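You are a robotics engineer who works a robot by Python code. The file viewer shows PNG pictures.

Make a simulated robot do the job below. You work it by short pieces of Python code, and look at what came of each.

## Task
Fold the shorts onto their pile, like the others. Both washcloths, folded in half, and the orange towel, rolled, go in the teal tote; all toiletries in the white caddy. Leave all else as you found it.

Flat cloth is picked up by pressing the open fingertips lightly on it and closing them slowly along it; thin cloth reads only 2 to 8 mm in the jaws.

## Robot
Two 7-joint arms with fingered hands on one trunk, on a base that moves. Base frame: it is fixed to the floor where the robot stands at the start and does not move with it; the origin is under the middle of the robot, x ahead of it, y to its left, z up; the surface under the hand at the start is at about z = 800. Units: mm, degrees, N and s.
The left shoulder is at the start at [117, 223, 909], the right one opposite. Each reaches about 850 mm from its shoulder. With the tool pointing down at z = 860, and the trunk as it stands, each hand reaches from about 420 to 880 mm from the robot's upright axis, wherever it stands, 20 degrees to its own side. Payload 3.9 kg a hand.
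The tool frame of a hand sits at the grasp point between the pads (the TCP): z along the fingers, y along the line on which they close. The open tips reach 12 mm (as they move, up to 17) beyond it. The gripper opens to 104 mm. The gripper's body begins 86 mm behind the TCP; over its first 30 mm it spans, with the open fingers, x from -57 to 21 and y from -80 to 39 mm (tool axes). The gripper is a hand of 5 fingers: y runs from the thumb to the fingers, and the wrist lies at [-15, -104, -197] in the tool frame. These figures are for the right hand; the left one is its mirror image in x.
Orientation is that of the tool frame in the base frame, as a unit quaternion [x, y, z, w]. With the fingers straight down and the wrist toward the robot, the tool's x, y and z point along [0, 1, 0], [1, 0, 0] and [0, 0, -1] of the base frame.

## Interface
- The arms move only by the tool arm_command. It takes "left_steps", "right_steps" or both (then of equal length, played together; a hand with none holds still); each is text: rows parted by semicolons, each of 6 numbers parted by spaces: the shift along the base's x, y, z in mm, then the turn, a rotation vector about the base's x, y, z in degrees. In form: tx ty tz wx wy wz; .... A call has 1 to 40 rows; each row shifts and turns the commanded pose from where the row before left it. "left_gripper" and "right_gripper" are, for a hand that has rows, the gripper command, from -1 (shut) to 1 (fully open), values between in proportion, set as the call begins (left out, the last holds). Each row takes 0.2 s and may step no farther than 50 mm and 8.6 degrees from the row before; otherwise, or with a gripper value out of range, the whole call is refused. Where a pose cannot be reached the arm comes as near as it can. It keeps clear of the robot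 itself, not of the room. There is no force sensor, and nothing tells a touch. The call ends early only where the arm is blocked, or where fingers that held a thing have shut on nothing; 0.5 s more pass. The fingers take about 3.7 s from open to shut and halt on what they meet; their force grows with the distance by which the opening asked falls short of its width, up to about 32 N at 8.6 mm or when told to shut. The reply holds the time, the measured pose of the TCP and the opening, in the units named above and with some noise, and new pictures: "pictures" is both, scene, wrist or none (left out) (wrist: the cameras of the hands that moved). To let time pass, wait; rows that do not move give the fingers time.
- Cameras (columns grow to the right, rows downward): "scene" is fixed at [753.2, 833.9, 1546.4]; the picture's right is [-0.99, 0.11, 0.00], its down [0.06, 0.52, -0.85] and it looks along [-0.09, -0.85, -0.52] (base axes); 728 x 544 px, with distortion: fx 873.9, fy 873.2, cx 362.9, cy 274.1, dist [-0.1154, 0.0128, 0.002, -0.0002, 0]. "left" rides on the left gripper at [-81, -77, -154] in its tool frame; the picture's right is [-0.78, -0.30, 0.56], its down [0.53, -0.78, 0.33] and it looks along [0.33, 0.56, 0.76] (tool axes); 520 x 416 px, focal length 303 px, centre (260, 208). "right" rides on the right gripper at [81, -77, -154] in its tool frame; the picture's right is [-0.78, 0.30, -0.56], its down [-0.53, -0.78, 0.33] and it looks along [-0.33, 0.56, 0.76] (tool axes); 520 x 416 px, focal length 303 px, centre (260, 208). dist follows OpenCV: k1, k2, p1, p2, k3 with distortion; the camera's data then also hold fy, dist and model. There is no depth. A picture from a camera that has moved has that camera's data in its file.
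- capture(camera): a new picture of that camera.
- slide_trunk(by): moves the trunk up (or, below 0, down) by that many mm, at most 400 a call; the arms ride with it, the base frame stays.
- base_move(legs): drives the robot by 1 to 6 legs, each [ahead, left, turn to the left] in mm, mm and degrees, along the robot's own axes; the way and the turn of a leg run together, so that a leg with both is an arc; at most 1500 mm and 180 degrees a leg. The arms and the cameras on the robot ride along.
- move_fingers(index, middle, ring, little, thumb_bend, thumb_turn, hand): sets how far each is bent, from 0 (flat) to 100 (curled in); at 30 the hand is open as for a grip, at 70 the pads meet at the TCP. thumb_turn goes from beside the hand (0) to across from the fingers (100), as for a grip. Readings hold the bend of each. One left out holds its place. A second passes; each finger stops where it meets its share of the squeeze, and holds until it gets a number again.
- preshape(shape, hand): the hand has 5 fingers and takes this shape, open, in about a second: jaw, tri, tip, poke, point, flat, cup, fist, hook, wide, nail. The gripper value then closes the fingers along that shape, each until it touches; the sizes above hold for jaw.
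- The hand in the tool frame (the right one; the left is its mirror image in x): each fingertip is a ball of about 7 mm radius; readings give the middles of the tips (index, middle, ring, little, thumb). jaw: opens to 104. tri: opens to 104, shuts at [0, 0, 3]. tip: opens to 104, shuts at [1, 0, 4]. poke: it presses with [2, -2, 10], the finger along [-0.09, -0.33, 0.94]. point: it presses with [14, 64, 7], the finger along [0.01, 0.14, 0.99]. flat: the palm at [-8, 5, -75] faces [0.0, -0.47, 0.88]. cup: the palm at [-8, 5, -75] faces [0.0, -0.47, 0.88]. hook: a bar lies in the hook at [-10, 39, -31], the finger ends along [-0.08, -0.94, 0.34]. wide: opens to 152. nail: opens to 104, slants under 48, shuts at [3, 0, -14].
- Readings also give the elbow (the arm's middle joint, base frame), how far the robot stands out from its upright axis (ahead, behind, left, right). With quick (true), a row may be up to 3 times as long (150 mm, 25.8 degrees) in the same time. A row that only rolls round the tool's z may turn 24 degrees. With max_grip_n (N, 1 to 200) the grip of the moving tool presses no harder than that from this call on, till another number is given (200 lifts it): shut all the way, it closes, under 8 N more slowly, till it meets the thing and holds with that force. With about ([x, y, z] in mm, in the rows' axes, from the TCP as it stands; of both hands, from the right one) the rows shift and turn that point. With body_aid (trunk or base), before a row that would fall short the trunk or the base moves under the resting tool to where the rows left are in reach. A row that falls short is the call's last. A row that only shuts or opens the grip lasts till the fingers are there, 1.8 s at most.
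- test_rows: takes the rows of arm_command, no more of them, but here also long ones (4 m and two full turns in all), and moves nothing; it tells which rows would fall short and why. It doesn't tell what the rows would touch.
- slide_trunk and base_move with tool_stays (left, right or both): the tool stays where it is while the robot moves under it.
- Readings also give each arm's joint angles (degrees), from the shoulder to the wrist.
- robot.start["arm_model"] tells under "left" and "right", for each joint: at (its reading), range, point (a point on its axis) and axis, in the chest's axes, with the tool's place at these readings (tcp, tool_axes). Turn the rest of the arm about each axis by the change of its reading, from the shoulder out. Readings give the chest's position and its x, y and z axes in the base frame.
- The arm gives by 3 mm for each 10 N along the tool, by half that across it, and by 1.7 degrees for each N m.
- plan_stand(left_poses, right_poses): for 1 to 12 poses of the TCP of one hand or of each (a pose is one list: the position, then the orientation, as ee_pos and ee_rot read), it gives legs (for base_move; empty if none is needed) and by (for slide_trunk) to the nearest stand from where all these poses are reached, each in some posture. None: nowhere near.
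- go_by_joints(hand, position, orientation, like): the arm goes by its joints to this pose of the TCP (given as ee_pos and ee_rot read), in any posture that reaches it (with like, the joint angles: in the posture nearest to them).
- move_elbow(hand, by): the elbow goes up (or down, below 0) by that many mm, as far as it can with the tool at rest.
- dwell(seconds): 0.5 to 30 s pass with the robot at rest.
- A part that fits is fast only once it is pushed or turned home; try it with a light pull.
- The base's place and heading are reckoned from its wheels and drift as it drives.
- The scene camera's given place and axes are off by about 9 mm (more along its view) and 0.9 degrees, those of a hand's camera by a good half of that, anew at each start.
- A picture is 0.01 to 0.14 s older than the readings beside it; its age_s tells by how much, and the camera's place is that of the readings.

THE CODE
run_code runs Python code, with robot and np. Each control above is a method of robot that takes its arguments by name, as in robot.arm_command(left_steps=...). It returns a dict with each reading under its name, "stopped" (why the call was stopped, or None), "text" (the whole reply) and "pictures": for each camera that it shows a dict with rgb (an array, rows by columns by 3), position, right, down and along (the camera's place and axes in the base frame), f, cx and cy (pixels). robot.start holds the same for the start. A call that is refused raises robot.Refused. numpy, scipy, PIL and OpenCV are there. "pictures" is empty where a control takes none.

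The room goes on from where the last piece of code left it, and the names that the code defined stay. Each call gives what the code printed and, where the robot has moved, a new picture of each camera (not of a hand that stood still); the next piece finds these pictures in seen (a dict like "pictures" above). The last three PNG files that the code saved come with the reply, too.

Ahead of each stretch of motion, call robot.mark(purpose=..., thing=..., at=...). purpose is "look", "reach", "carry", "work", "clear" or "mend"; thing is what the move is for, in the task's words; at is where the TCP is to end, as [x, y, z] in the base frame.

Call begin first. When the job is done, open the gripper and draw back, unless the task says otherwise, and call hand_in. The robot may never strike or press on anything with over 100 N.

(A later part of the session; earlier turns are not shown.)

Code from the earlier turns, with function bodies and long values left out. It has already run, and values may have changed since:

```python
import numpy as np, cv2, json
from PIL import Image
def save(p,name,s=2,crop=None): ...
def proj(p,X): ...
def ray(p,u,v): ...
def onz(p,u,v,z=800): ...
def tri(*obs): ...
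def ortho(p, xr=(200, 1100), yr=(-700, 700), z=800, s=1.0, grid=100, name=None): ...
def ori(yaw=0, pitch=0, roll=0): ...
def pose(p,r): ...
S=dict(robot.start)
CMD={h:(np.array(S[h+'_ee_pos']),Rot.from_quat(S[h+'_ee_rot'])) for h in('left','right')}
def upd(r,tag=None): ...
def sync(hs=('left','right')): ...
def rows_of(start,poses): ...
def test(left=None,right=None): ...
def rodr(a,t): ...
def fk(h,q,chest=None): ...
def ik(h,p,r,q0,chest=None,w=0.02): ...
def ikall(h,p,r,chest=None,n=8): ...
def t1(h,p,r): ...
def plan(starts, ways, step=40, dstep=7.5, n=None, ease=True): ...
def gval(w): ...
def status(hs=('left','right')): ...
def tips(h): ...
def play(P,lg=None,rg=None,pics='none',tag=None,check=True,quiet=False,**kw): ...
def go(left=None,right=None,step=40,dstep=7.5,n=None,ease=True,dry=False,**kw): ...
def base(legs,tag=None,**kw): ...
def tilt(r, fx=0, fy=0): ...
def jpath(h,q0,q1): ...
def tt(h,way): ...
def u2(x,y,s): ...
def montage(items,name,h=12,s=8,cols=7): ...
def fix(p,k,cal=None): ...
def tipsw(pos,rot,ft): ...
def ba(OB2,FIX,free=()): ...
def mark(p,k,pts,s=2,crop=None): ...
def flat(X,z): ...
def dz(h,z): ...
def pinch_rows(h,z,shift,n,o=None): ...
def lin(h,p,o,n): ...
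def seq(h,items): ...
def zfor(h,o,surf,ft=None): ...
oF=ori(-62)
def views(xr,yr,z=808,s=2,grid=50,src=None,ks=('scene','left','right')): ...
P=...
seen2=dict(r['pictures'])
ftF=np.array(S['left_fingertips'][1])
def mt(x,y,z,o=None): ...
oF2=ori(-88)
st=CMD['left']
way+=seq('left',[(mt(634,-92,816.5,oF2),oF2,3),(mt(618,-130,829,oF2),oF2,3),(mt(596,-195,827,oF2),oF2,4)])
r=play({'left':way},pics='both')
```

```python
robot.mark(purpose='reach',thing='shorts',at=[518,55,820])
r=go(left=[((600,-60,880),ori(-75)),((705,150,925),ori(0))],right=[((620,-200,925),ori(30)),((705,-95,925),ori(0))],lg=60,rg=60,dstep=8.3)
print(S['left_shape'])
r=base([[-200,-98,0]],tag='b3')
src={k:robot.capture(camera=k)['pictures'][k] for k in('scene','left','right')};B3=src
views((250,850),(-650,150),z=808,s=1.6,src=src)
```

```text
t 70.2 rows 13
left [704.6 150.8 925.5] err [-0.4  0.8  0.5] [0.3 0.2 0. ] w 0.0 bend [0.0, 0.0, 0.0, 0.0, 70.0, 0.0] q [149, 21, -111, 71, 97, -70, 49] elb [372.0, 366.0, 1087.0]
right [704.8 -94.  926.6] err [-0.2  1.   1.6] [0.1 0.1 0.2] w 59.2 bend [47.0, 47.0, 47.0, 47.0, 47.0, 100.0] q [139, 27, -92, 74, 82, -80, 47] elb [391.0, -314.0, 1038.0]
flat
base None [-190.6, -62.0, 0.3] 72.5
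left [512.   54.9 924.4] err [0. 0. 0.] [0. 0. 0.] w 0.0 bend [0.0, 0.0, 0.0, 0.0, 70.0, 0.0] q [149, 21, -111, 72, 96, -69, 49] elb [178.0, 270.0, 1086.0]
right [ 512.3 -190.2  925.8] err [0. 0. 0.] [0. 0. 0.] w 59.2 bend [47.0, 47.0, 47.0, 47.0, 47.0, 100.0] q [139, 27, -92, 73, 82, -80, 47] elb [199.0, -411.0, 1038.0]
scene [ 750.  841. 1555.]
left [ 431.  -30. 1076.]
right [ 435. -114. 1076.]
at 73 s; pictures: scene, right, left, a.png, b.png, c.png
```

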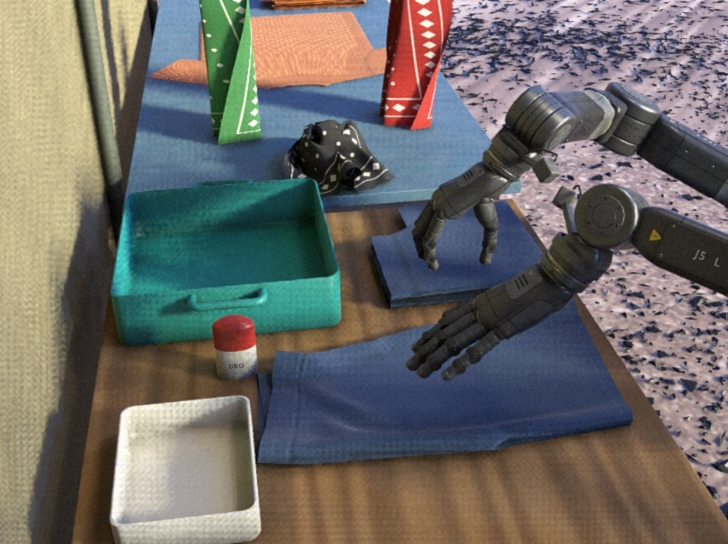

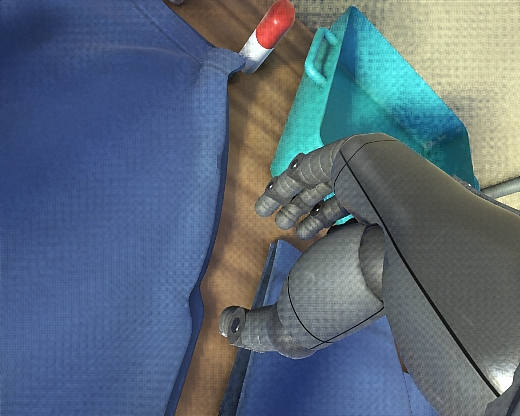

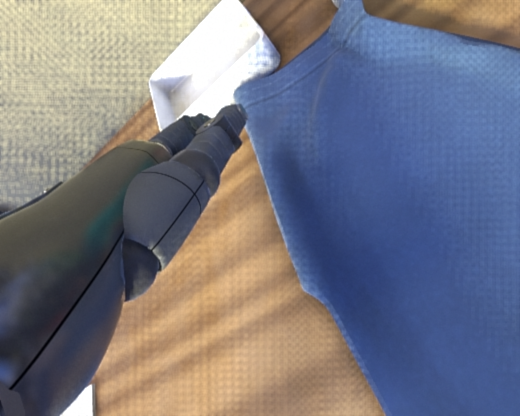

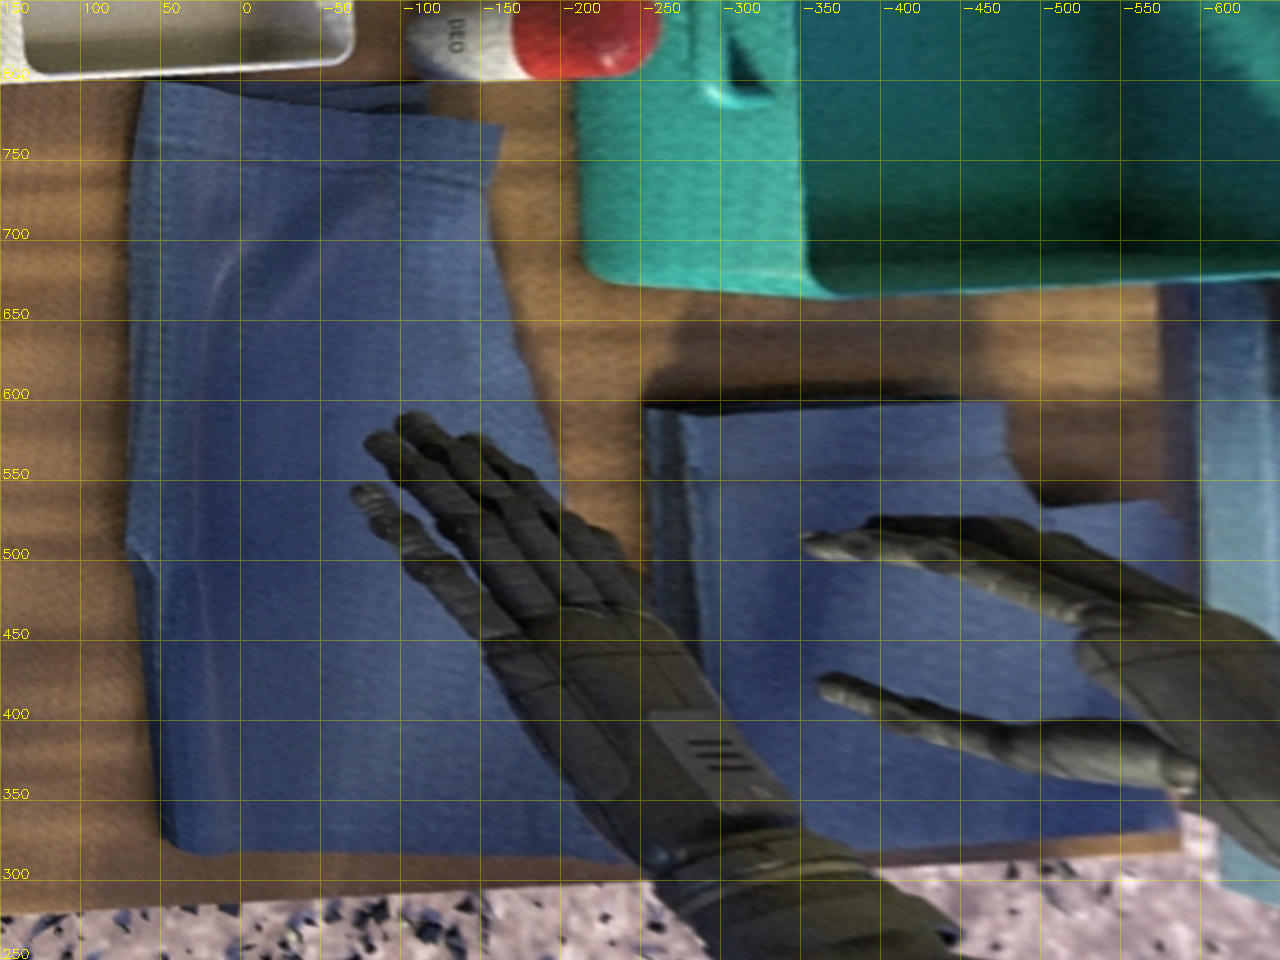

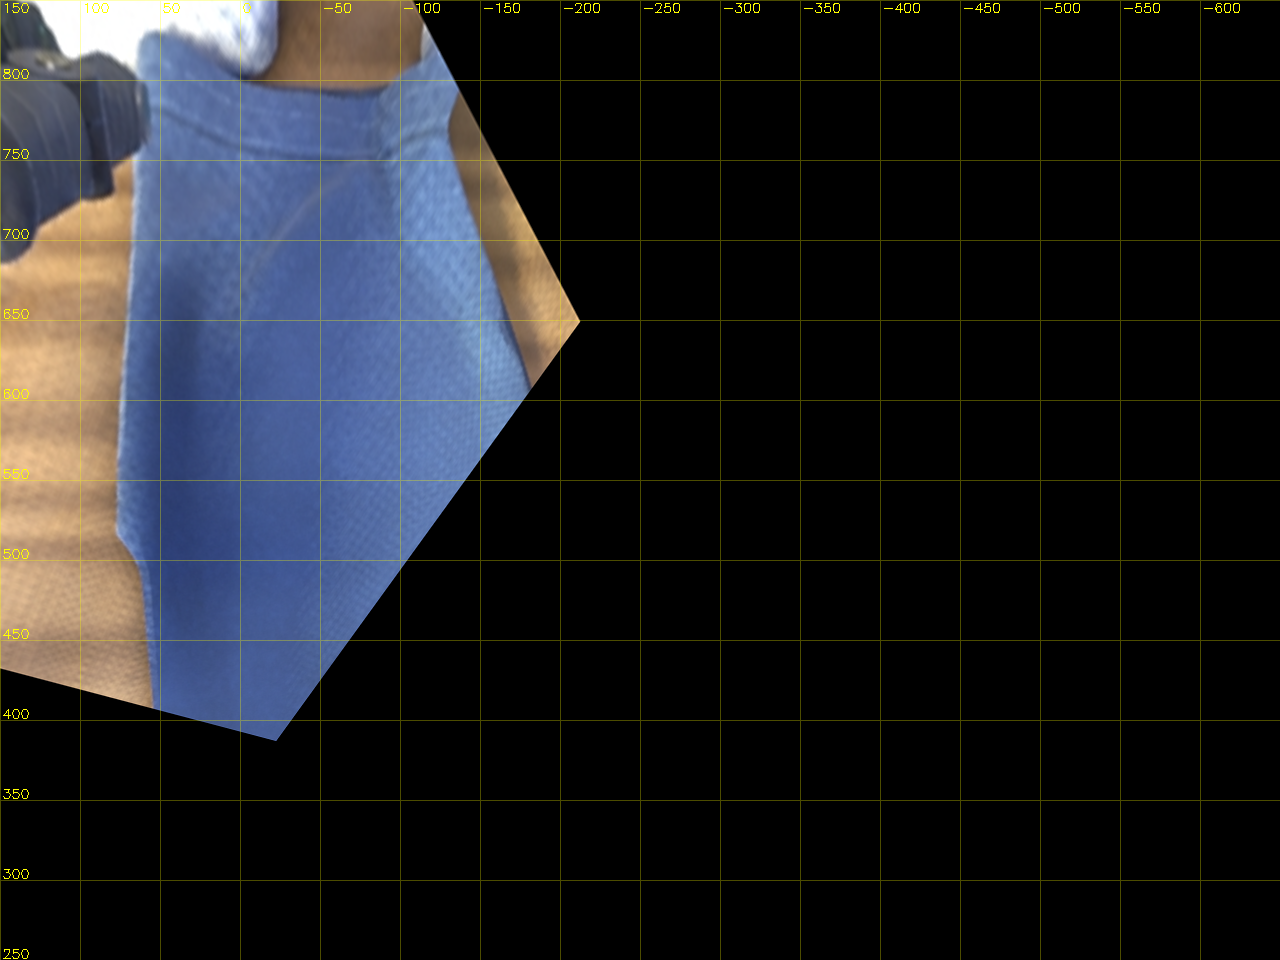

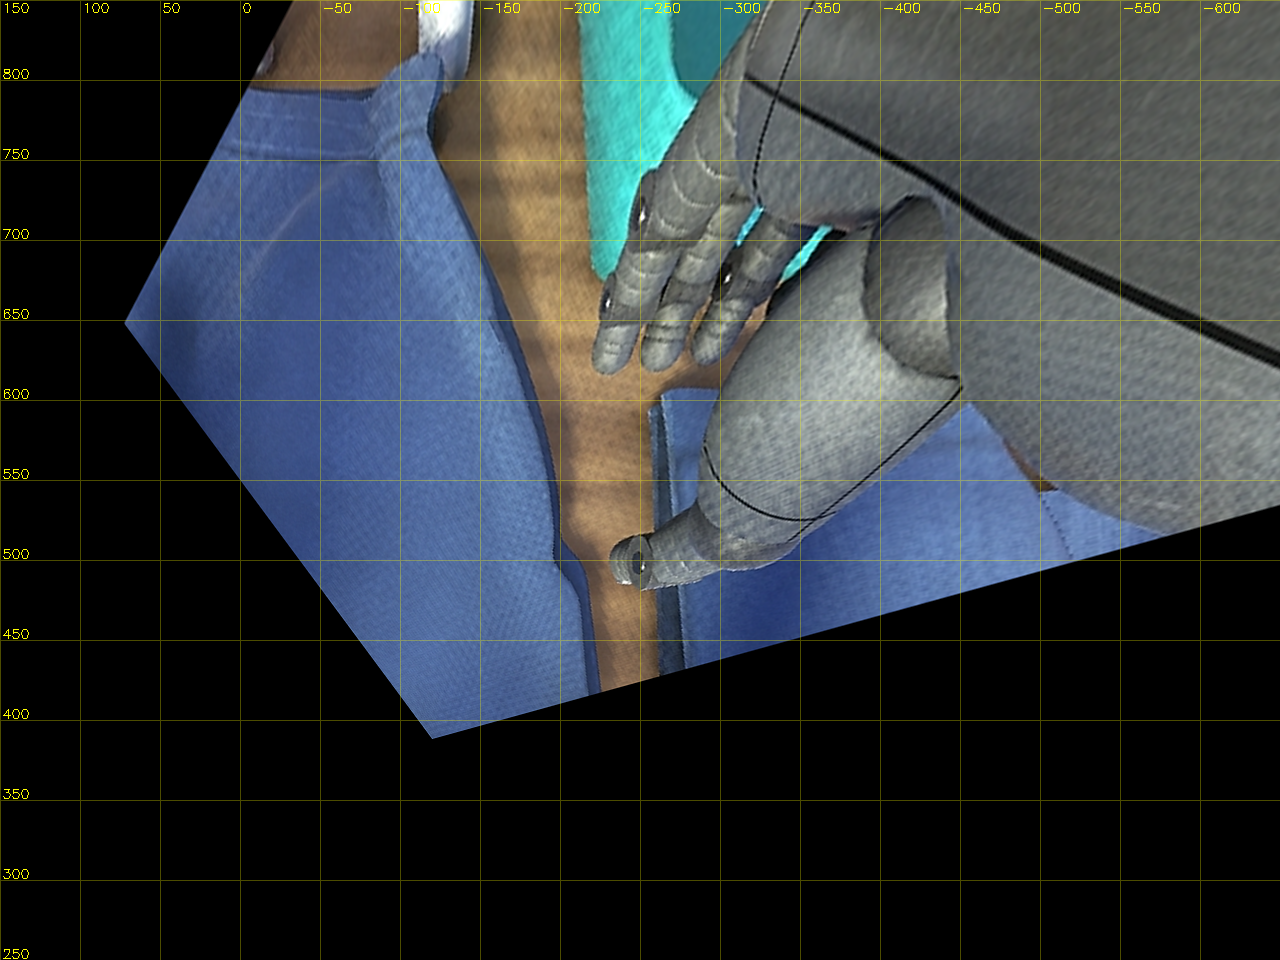

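```python
r=upd(robot.preshape(shape='jaw',hand='left'))
oL=ori(0,-0.7);oR=ori(8,-0.3)
r=go(left=[((520,51,860),oL),((521,50,828),oL)],right=[((522,-184,860),oR),((524,-183,828),oR)],step=18,lg=62,rg=62,pics='wrist')
print(tips('left').round(1),tips('right').round(1))
Image.fromarray(mark(r['pictures']['left'],'L',list(flat(tips('left'),808)))).save('a.png')
Image.fromarray(mark(r['pictures']['right'],'R',list(flat(tips('right'),808)))).save('b.png')
```

```text
t 75.9 rows 7
left [520.7  50.2 828.2] err [-0.3  0.2  0.2] [ 0.2 -0.1  0.2] w 62.0 bend [46.0, 46.0, 46.0, 46.0, 46.0, 99.0] q [142, 22, -116, 78, 89, -61, 57] elb [197.0, 275.0, 1053.0]
right [ 523.6 -183.6  827.9] err [-0.4 -0.6 -0.1] [-0.1 -0.3  0. ] w 63.2 bend [46.0, 46.0, 46.0, 46.0, 46.0, 100.0] q [128, 31, -93, 80, 77, -70, 45] elb [209.0, -429.0, 986.0]
[[558.7  44.2 823.4]
 [558.8  61.4 823.8]
 [559.3  77.4 827.7]
 [561.5  91.9 840.1]
 [482.6  50.4 825.7]] [[ 560.8 -171.   824.6]
 [ 561.7 -189.3  824.3]
 [ 565.3 -205.3  827.8]
 [ 569.9 -220.8  839.5]
 [ 485.1 -189.   825. ]]
at 76 s; pictures: scene, right, left, a.png, b.png
```

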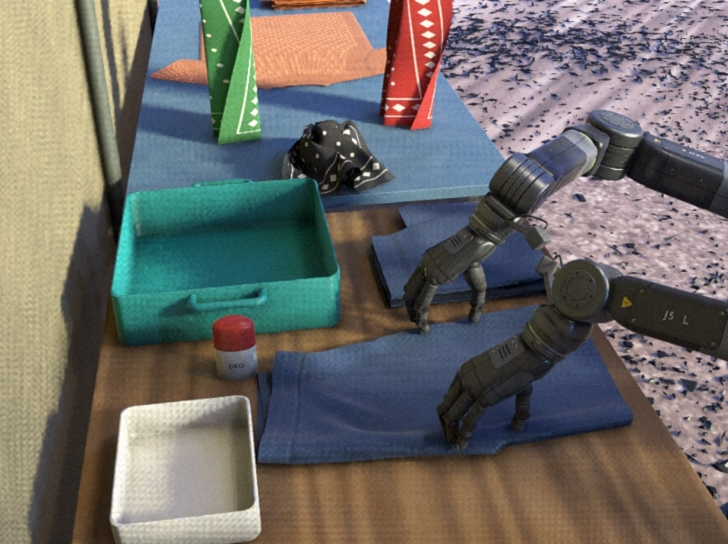

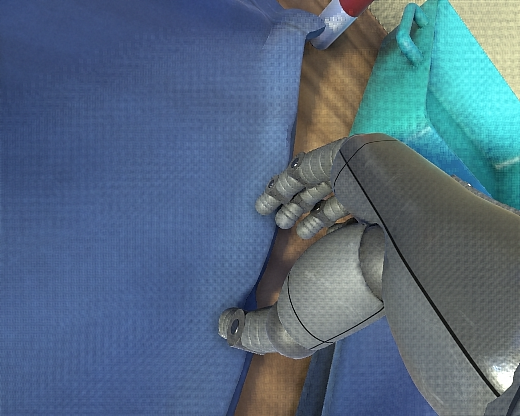

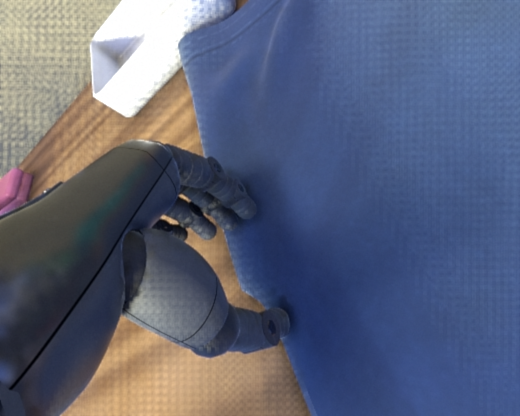

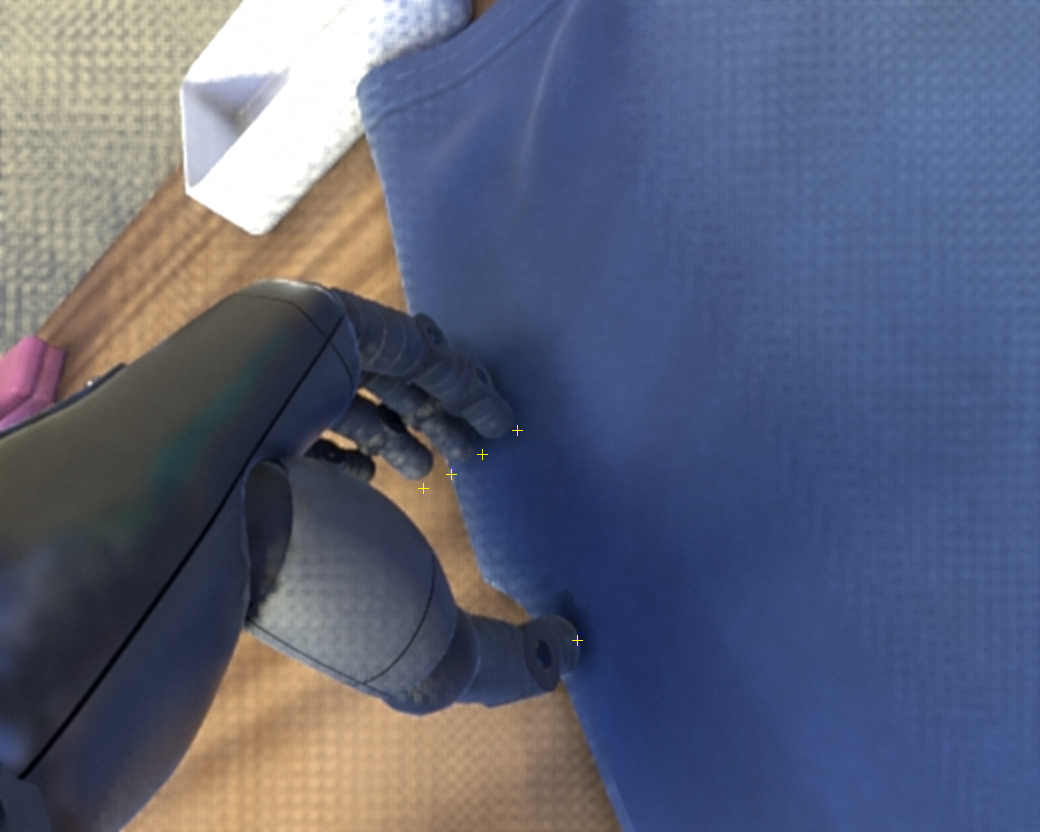

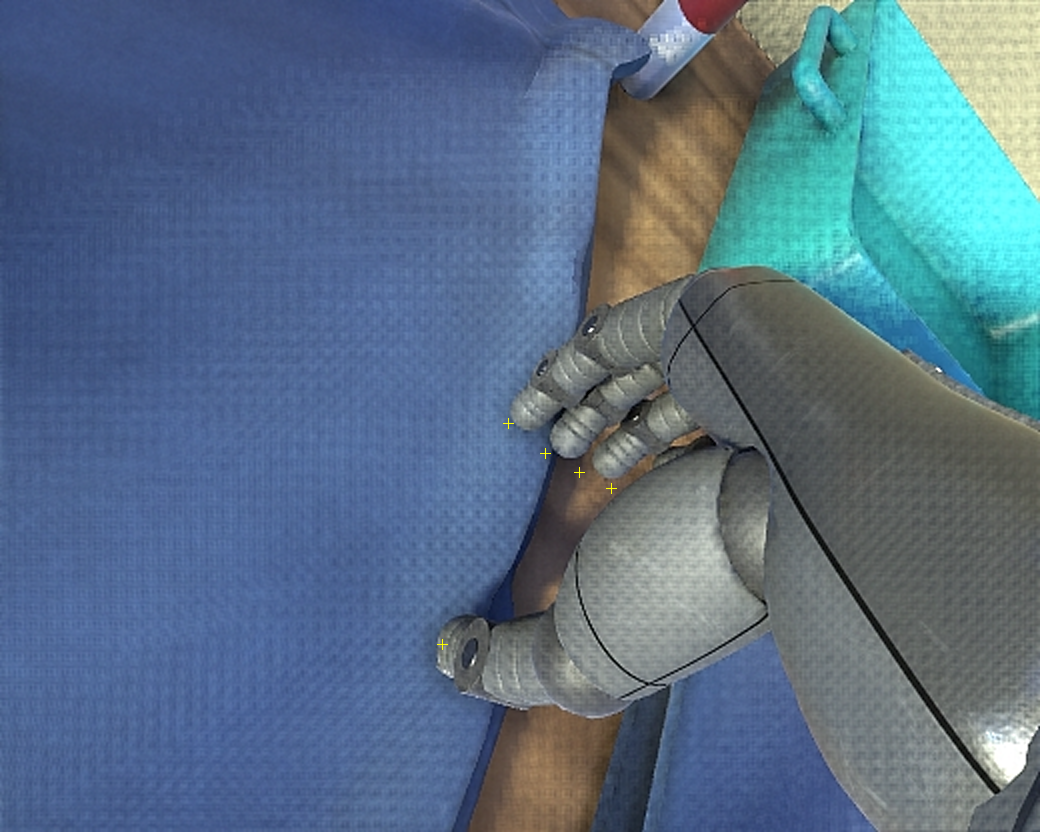

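```python
oL=ori(0,-1.3);oR=ori(8,-0.5)
r=go(left=[((521,44,813),oL)],right=[((524,-183,813),oR)],n=2,ease=False)
r=play({'left':pinch_rows('left',813,(0,0),13),'right':pinch_rows('right',813,(0,0),13)},lg=0,rg=0,pics='both',tag='pinch2')
print(S['left_fingertips'],S['right_fingertips'])
save(r['pictures']['left'],'a.png',4,(150,140,370,380));save(r['pictures']['right'],'b.png',4,(150,140,370,380));save(r['pictures']['scene'],'c.png',3,(230,250,700,500))
```

```text
t 76.8 rows 2
left [520.8  44.9 816.1] err [-0.2  0.9  3.1] [ 0.2 -0.6  0.2] w 62.0 bend [46.0, 46.0, 46.0, 46.0, 46.0, 99.0] q [141, 22, -116, 78, 88, -60, 58] elb [201.0, 272.0, 1047.0]
right [ 523.5 -183.7  815.3] err [-0.5 -0.7  2.3] [ 0.1 -0.2  0. ] w 63.6 bend [46.0, 46.0, 46.0, 46.0, 45.0, 100.0] q [128, 31, -95, 80, 78, -68, 46] elb [210.0, -430.0, 984.0]
t 82.6 rows 13
left [520.7  42.7 817.7] err [-0.3 -1.3  4.7] [-0.  -0.2 -0.2] w 0.0 bend [70.0, 71.0, 72.0, 72.0, 66.0, 100.0] q [141, 21, -115, 78, 89, -61, 58] elb [202.0, 270.0, 1046.0]
right [ 523.7 -182.7  817.2] err [-0.3  0.3  4.2] [ 0.2 -0.2  0.1] w 0.0 bend [68.0, 70.0, 72.0, 72.0, 67.0, 100.0] q [128, 31, -95, 80, 78, -68, 45] elb [210.0, -429.0, 984.0]
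[[-6.2, 3.6, 4.4], [13.9, 2.3, 4.6], [26.4, -1.3, 0.4], [43.0, 1.8, -11.7], [-1.3, -14.3, 3.0]] [[6.9, 5.1, 5.2], [-10.2, 4.3, 5.4], [-26.7, -0.8, 1.6], [-42.7, 1.2, -12.2], [0.7, -12.0, 2.8]]
at 83 s; pictures: scene, right, left, a.png, b.png, c.png
```

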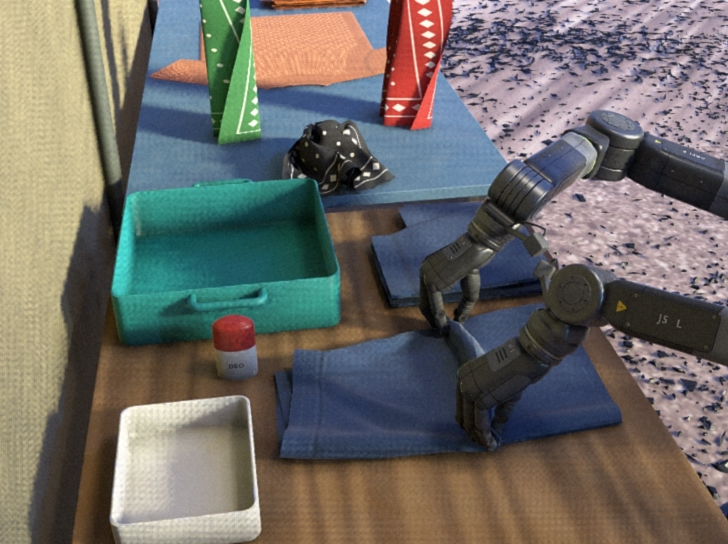

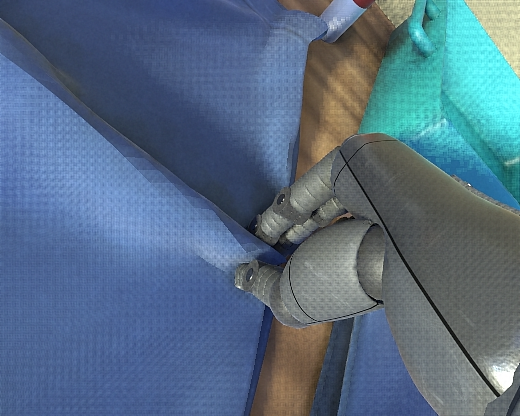

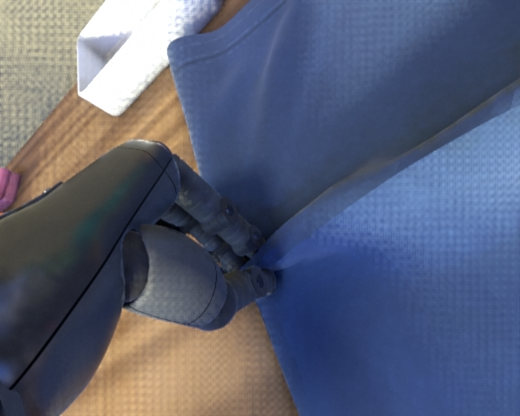

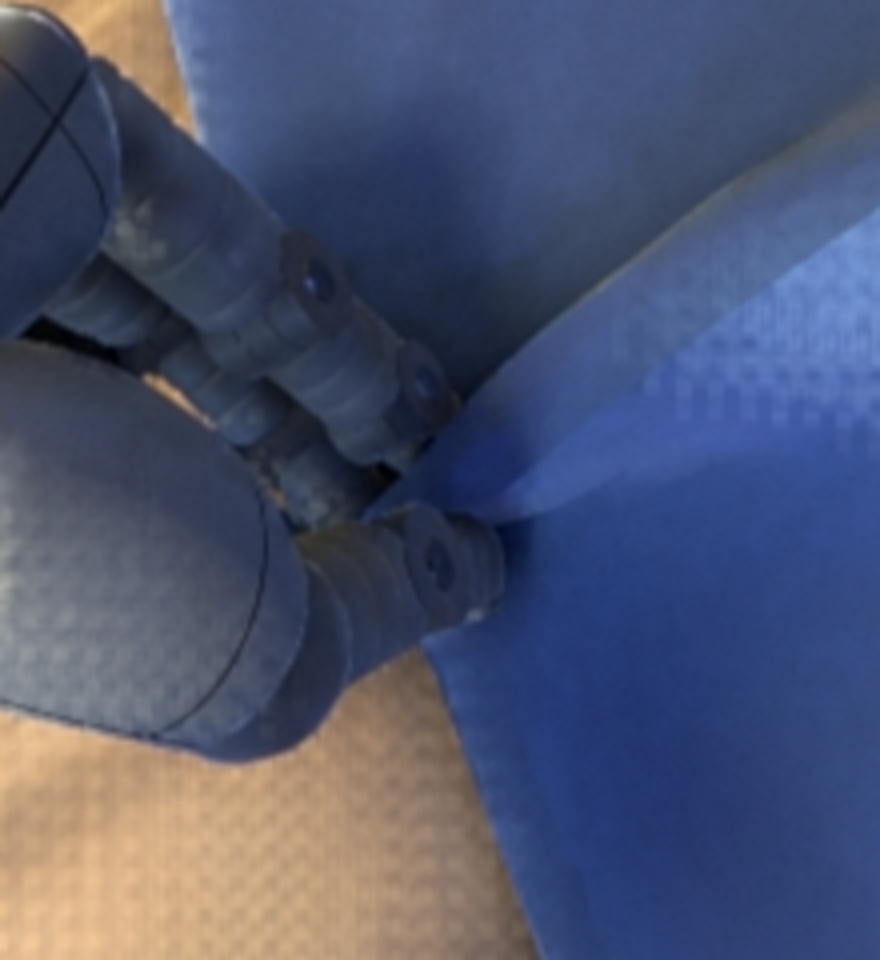

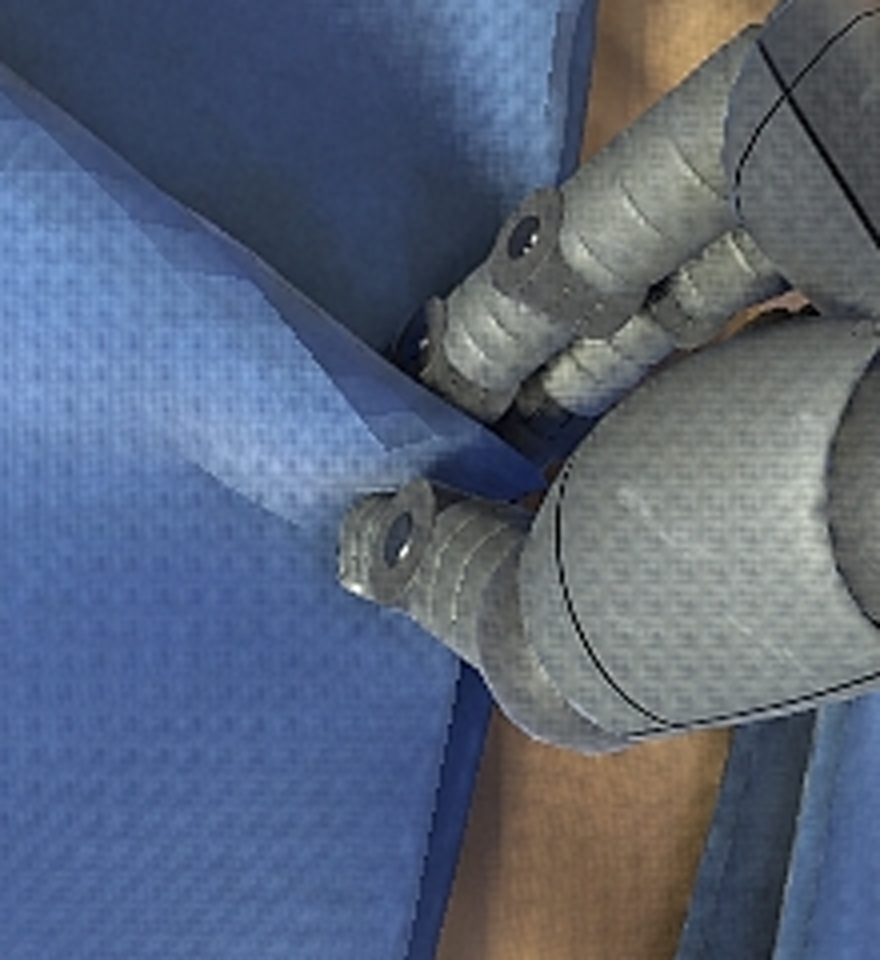

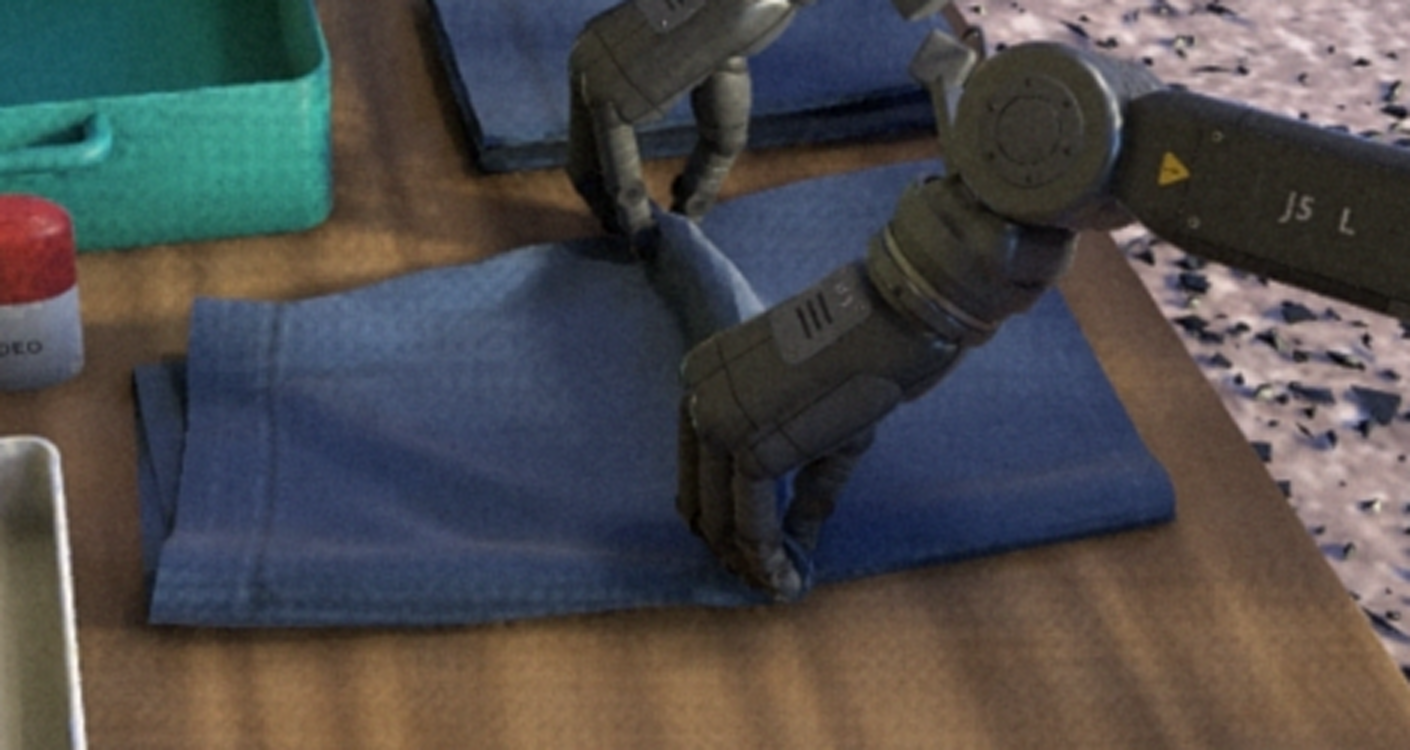

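```python
robot.mark(purpose='carry',thing='shorts',at=[600,-285,1120])
r=go(left=[((524,44,915),ori(0,8))],right=[((527,-183,915),ori(6,8))],step=25,pics='both')
save(r['pictures']['scene'],'c.png',3,(230,200,700,500))
```

```text
t 84.3 rows 6
left [523.   44.3 915. ] err [-1.   0.3  0. ] [ 0.3  0.3 -0.2] w 0.0 bend [69.0, 71.0, 72.0, 72.0, 66.0, 100.0] q [149, 22, -113, 78, 87, -63, 58] elb [176.0, 276.0, 1085.0]
right [ 526.6 -183.7  914.9] err [-0.4 -0.7 -0.1] [-0.1 -0.1 -0.1] w 0.0 bend [67.0, 70.0, 72.0, 72.0, 67.0, 100.0] q [136, 31, -91, 80, 76, -72, 47] elb [197.0, -430.0, 1021.0]
at 84 s; pictures: scene, right, left, c.png
```

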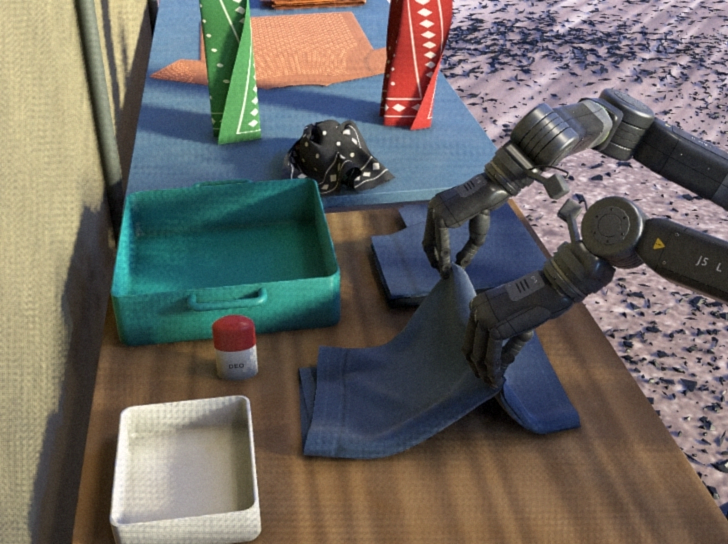

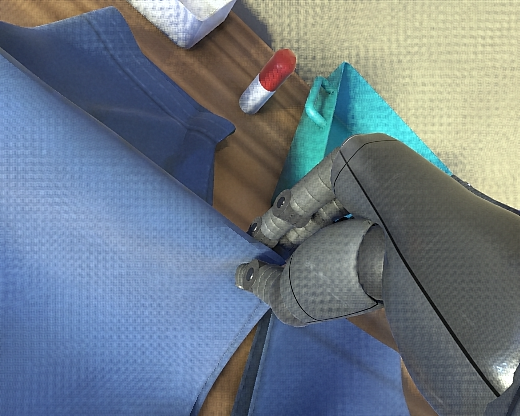

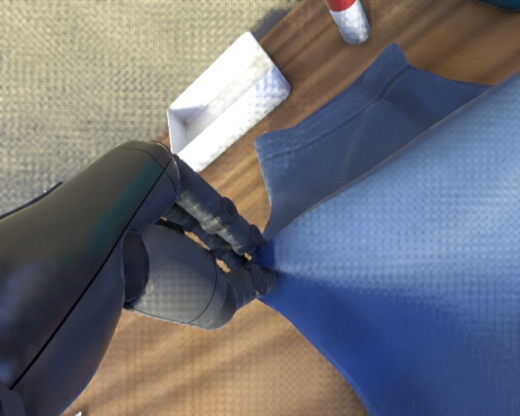

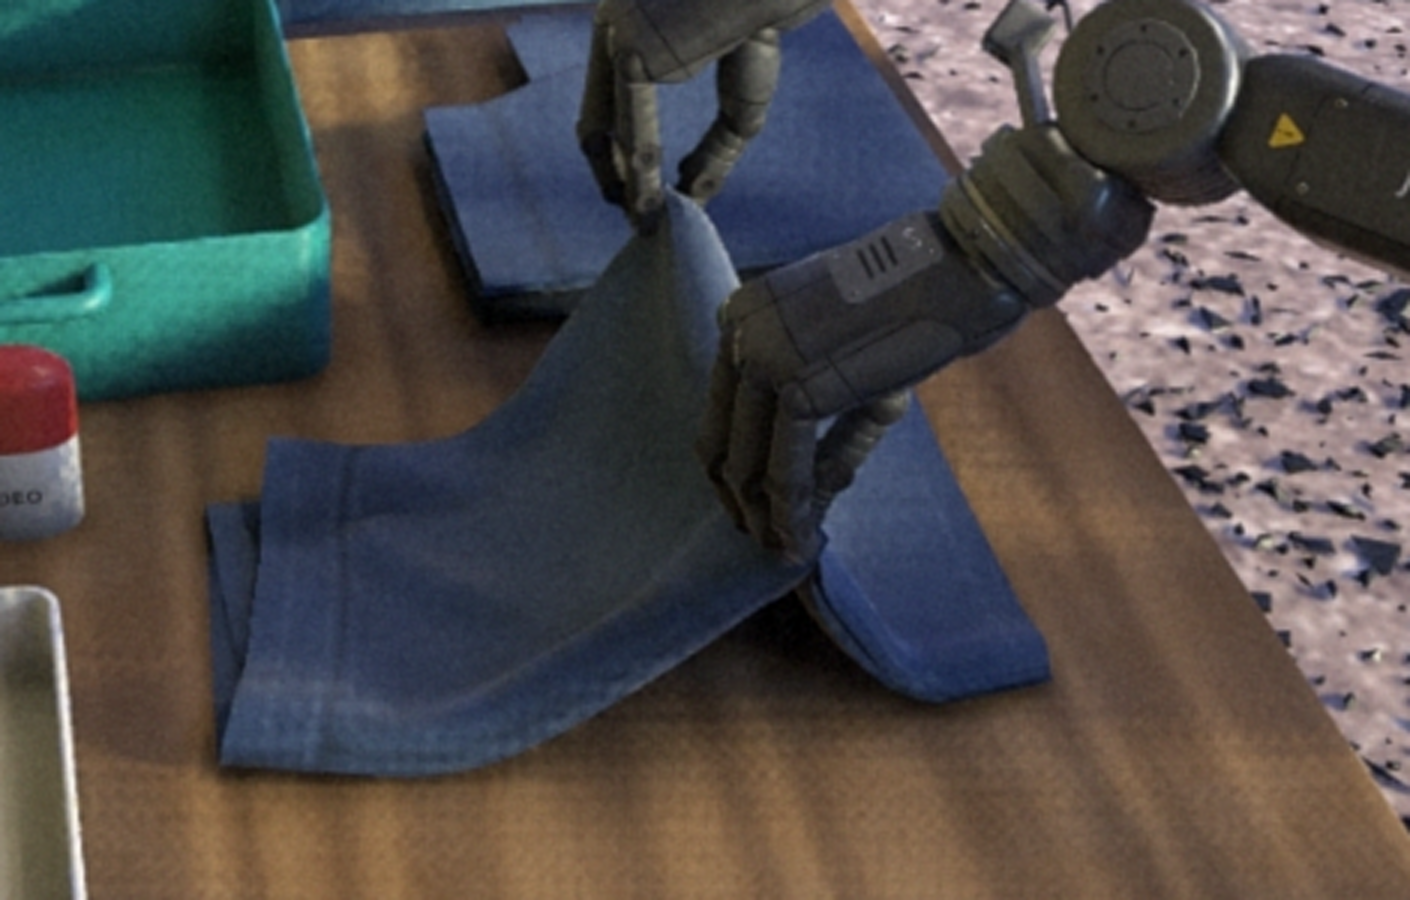

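```python
D=np.array([0,336,0]);oLc=ori(0,30);oRc=ori(4,30)
Lw=[((540,44,1020),ori(0,20)),((570,44,1115),oLc)];Rw=[((543,-183,1020),ori(5,20)),((575,-183,1115),oRc)]
test(Lw+[(np.array((600,-290,1090))+D,oLc),(np.array((347,-294,848))+D,ori(0,32))],Rw+[(np.array((607,-517,1090))+D,oRc),(np.array((354,-521,848))+D,ori(4,32))])
r=go(left=Lw,right=Rw,step=30,pics='scene')
save(r['pictures']['scene'],'c.png',3,(230,100,700,450))
```

```text
every row is in reach
left fingertips at the last pose, as now bent (base frame): [[351.0, 35.0, 847.0], [350.0, 54.0, 846.0], [346.0, 69.0, 847.0], [342.0, 85.0, 860.0], [337.0, 41.0, 839.0]]
right fingertips at the last pose, as now bent (base frame): [[361.0, -178.0, 847.0], [361.0, -197.0, 845.0], [355.0, -213.0, 846.0], [352.0, -229.0, 859.0], [345.0, -185.0, 839.0]]
t 87.1 rows 8
left [ 569.3   44.2 1115.3] err [-0.7  0.2  0.3] [ 0.2  0.  -0.1] w 0.0 bend [68.0, 71.0, 72.0, 72.0, 66.0, 100.0] q [156, 16, -105, 59, 80, -60, 48] elb [160.0, 240.1, 1122.0]
right [ 575. -184. 1115.] err [ 0. -1.  0.] [-0.1 -0.2  0.1] w 0.0 bend [66.0, 70.0, 72.0, 72.0, 68.0, 100.0] q [146, 22, -86, 60, 69, -65, 39] elb [185.0, -384.0, 1082.0]
at 88 s; pictures: scene, right, left, c.png
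```

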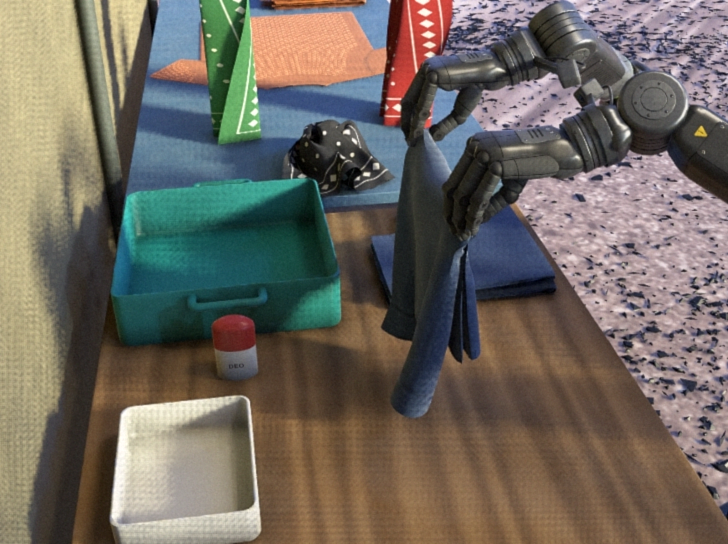

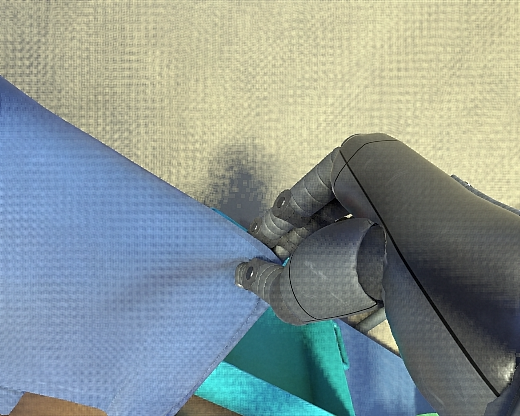

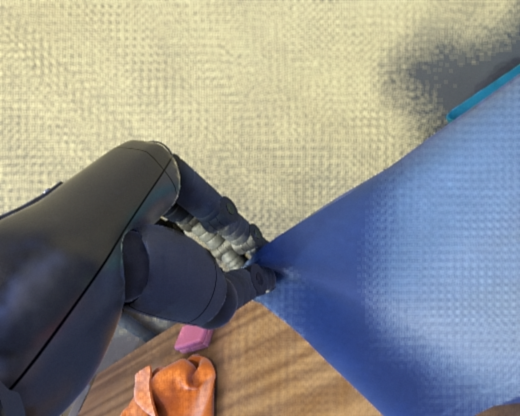

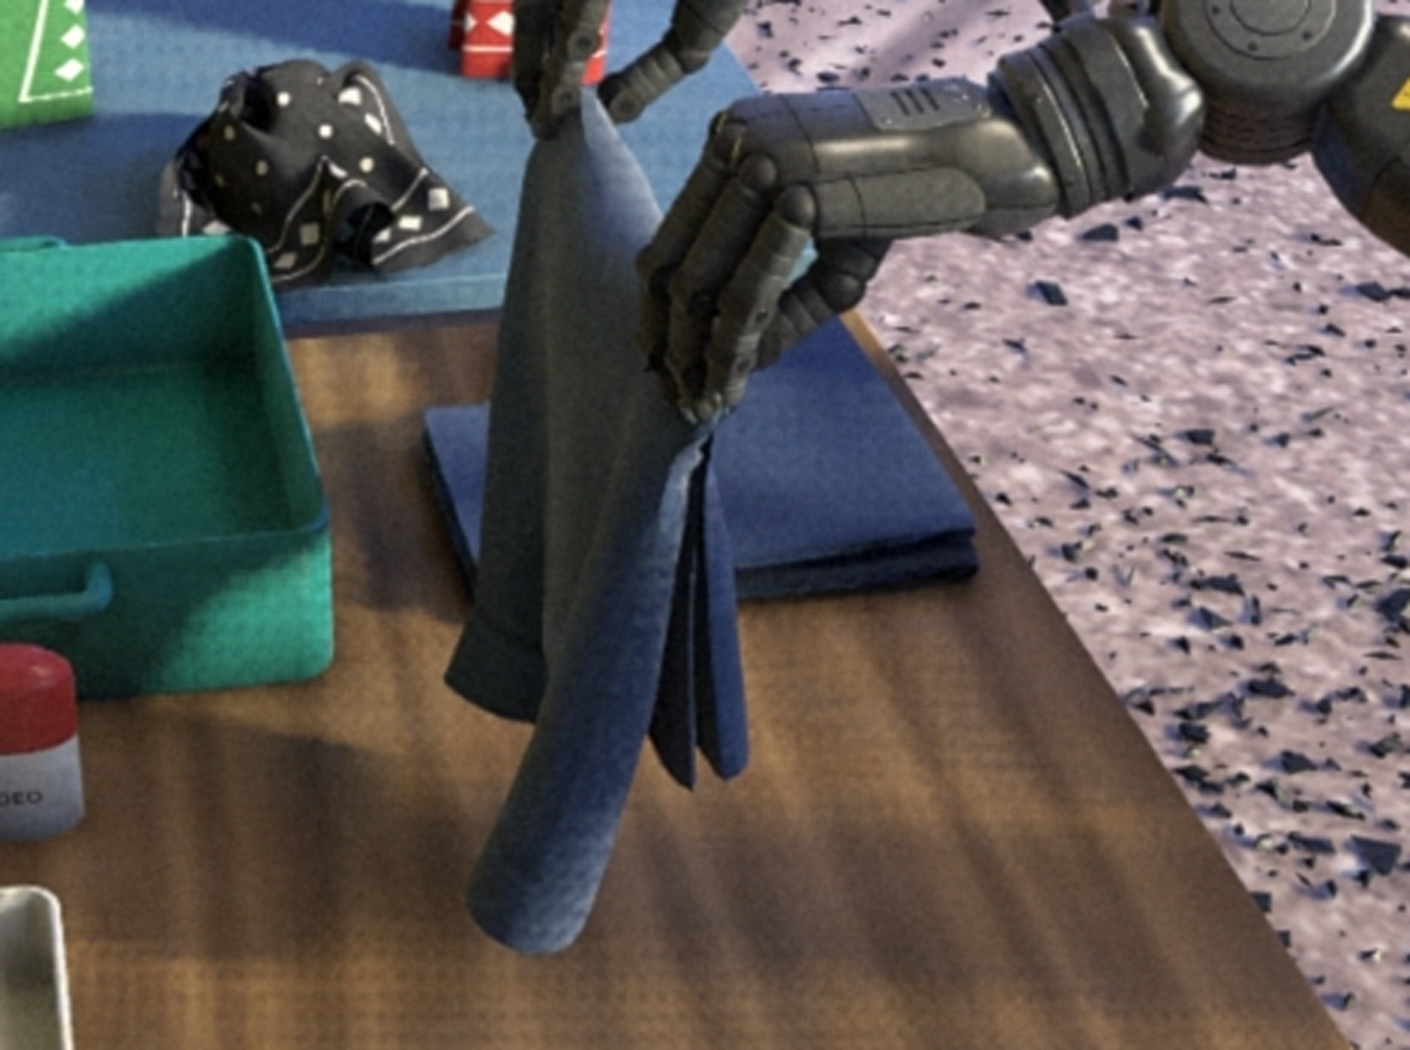

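```python
def ony(p,u,v,y):
    o,d=ray(p,u,v); return o+d*(y-o[1])/d[1]
q=fix(seen['scene'],'S');print(ony(q,410,416,70),ony(q,381,326,-125),ony(q,461,362,35),ony(q,475,358,35))
r=base([[-8,-336,0]],tag='b4')
save(r['pictures']['scene'],'c.png',4,(300,30,620,330))
```

```text
[616.25547594  70.         872.2793612 ] [ 625.83305012 -125.          865.63593423] [550.63683473  35.         919.24081065] [533.9551702   35.         923.62665772]
base None [-196.6, -386.6, 0.7] 93.5
left [ 564.7 -285.1 1115.6] err [0. 0. 0.] [0. 0. 0.] w 0.0 bend [68.0, 71.0, 72.0, 72.0, 67.0, 100.0] q [156, 16, -105, 59, 80, -60, 48] elb [155.0, -90.0, 1122.0]
right [ 571.3 -512.9 1114.6] err [0. 0. 0.] [0. 0. 0.] w 0.0 bend [66.0, 70.0, 72.0, 72.0, 68.0, 100.0] q [146, 22, -86, 60, 69, -65, 39] elb [182.0, -714.0, 1082.0]
at 94 s; pictures: scene, right, left, c.png
```

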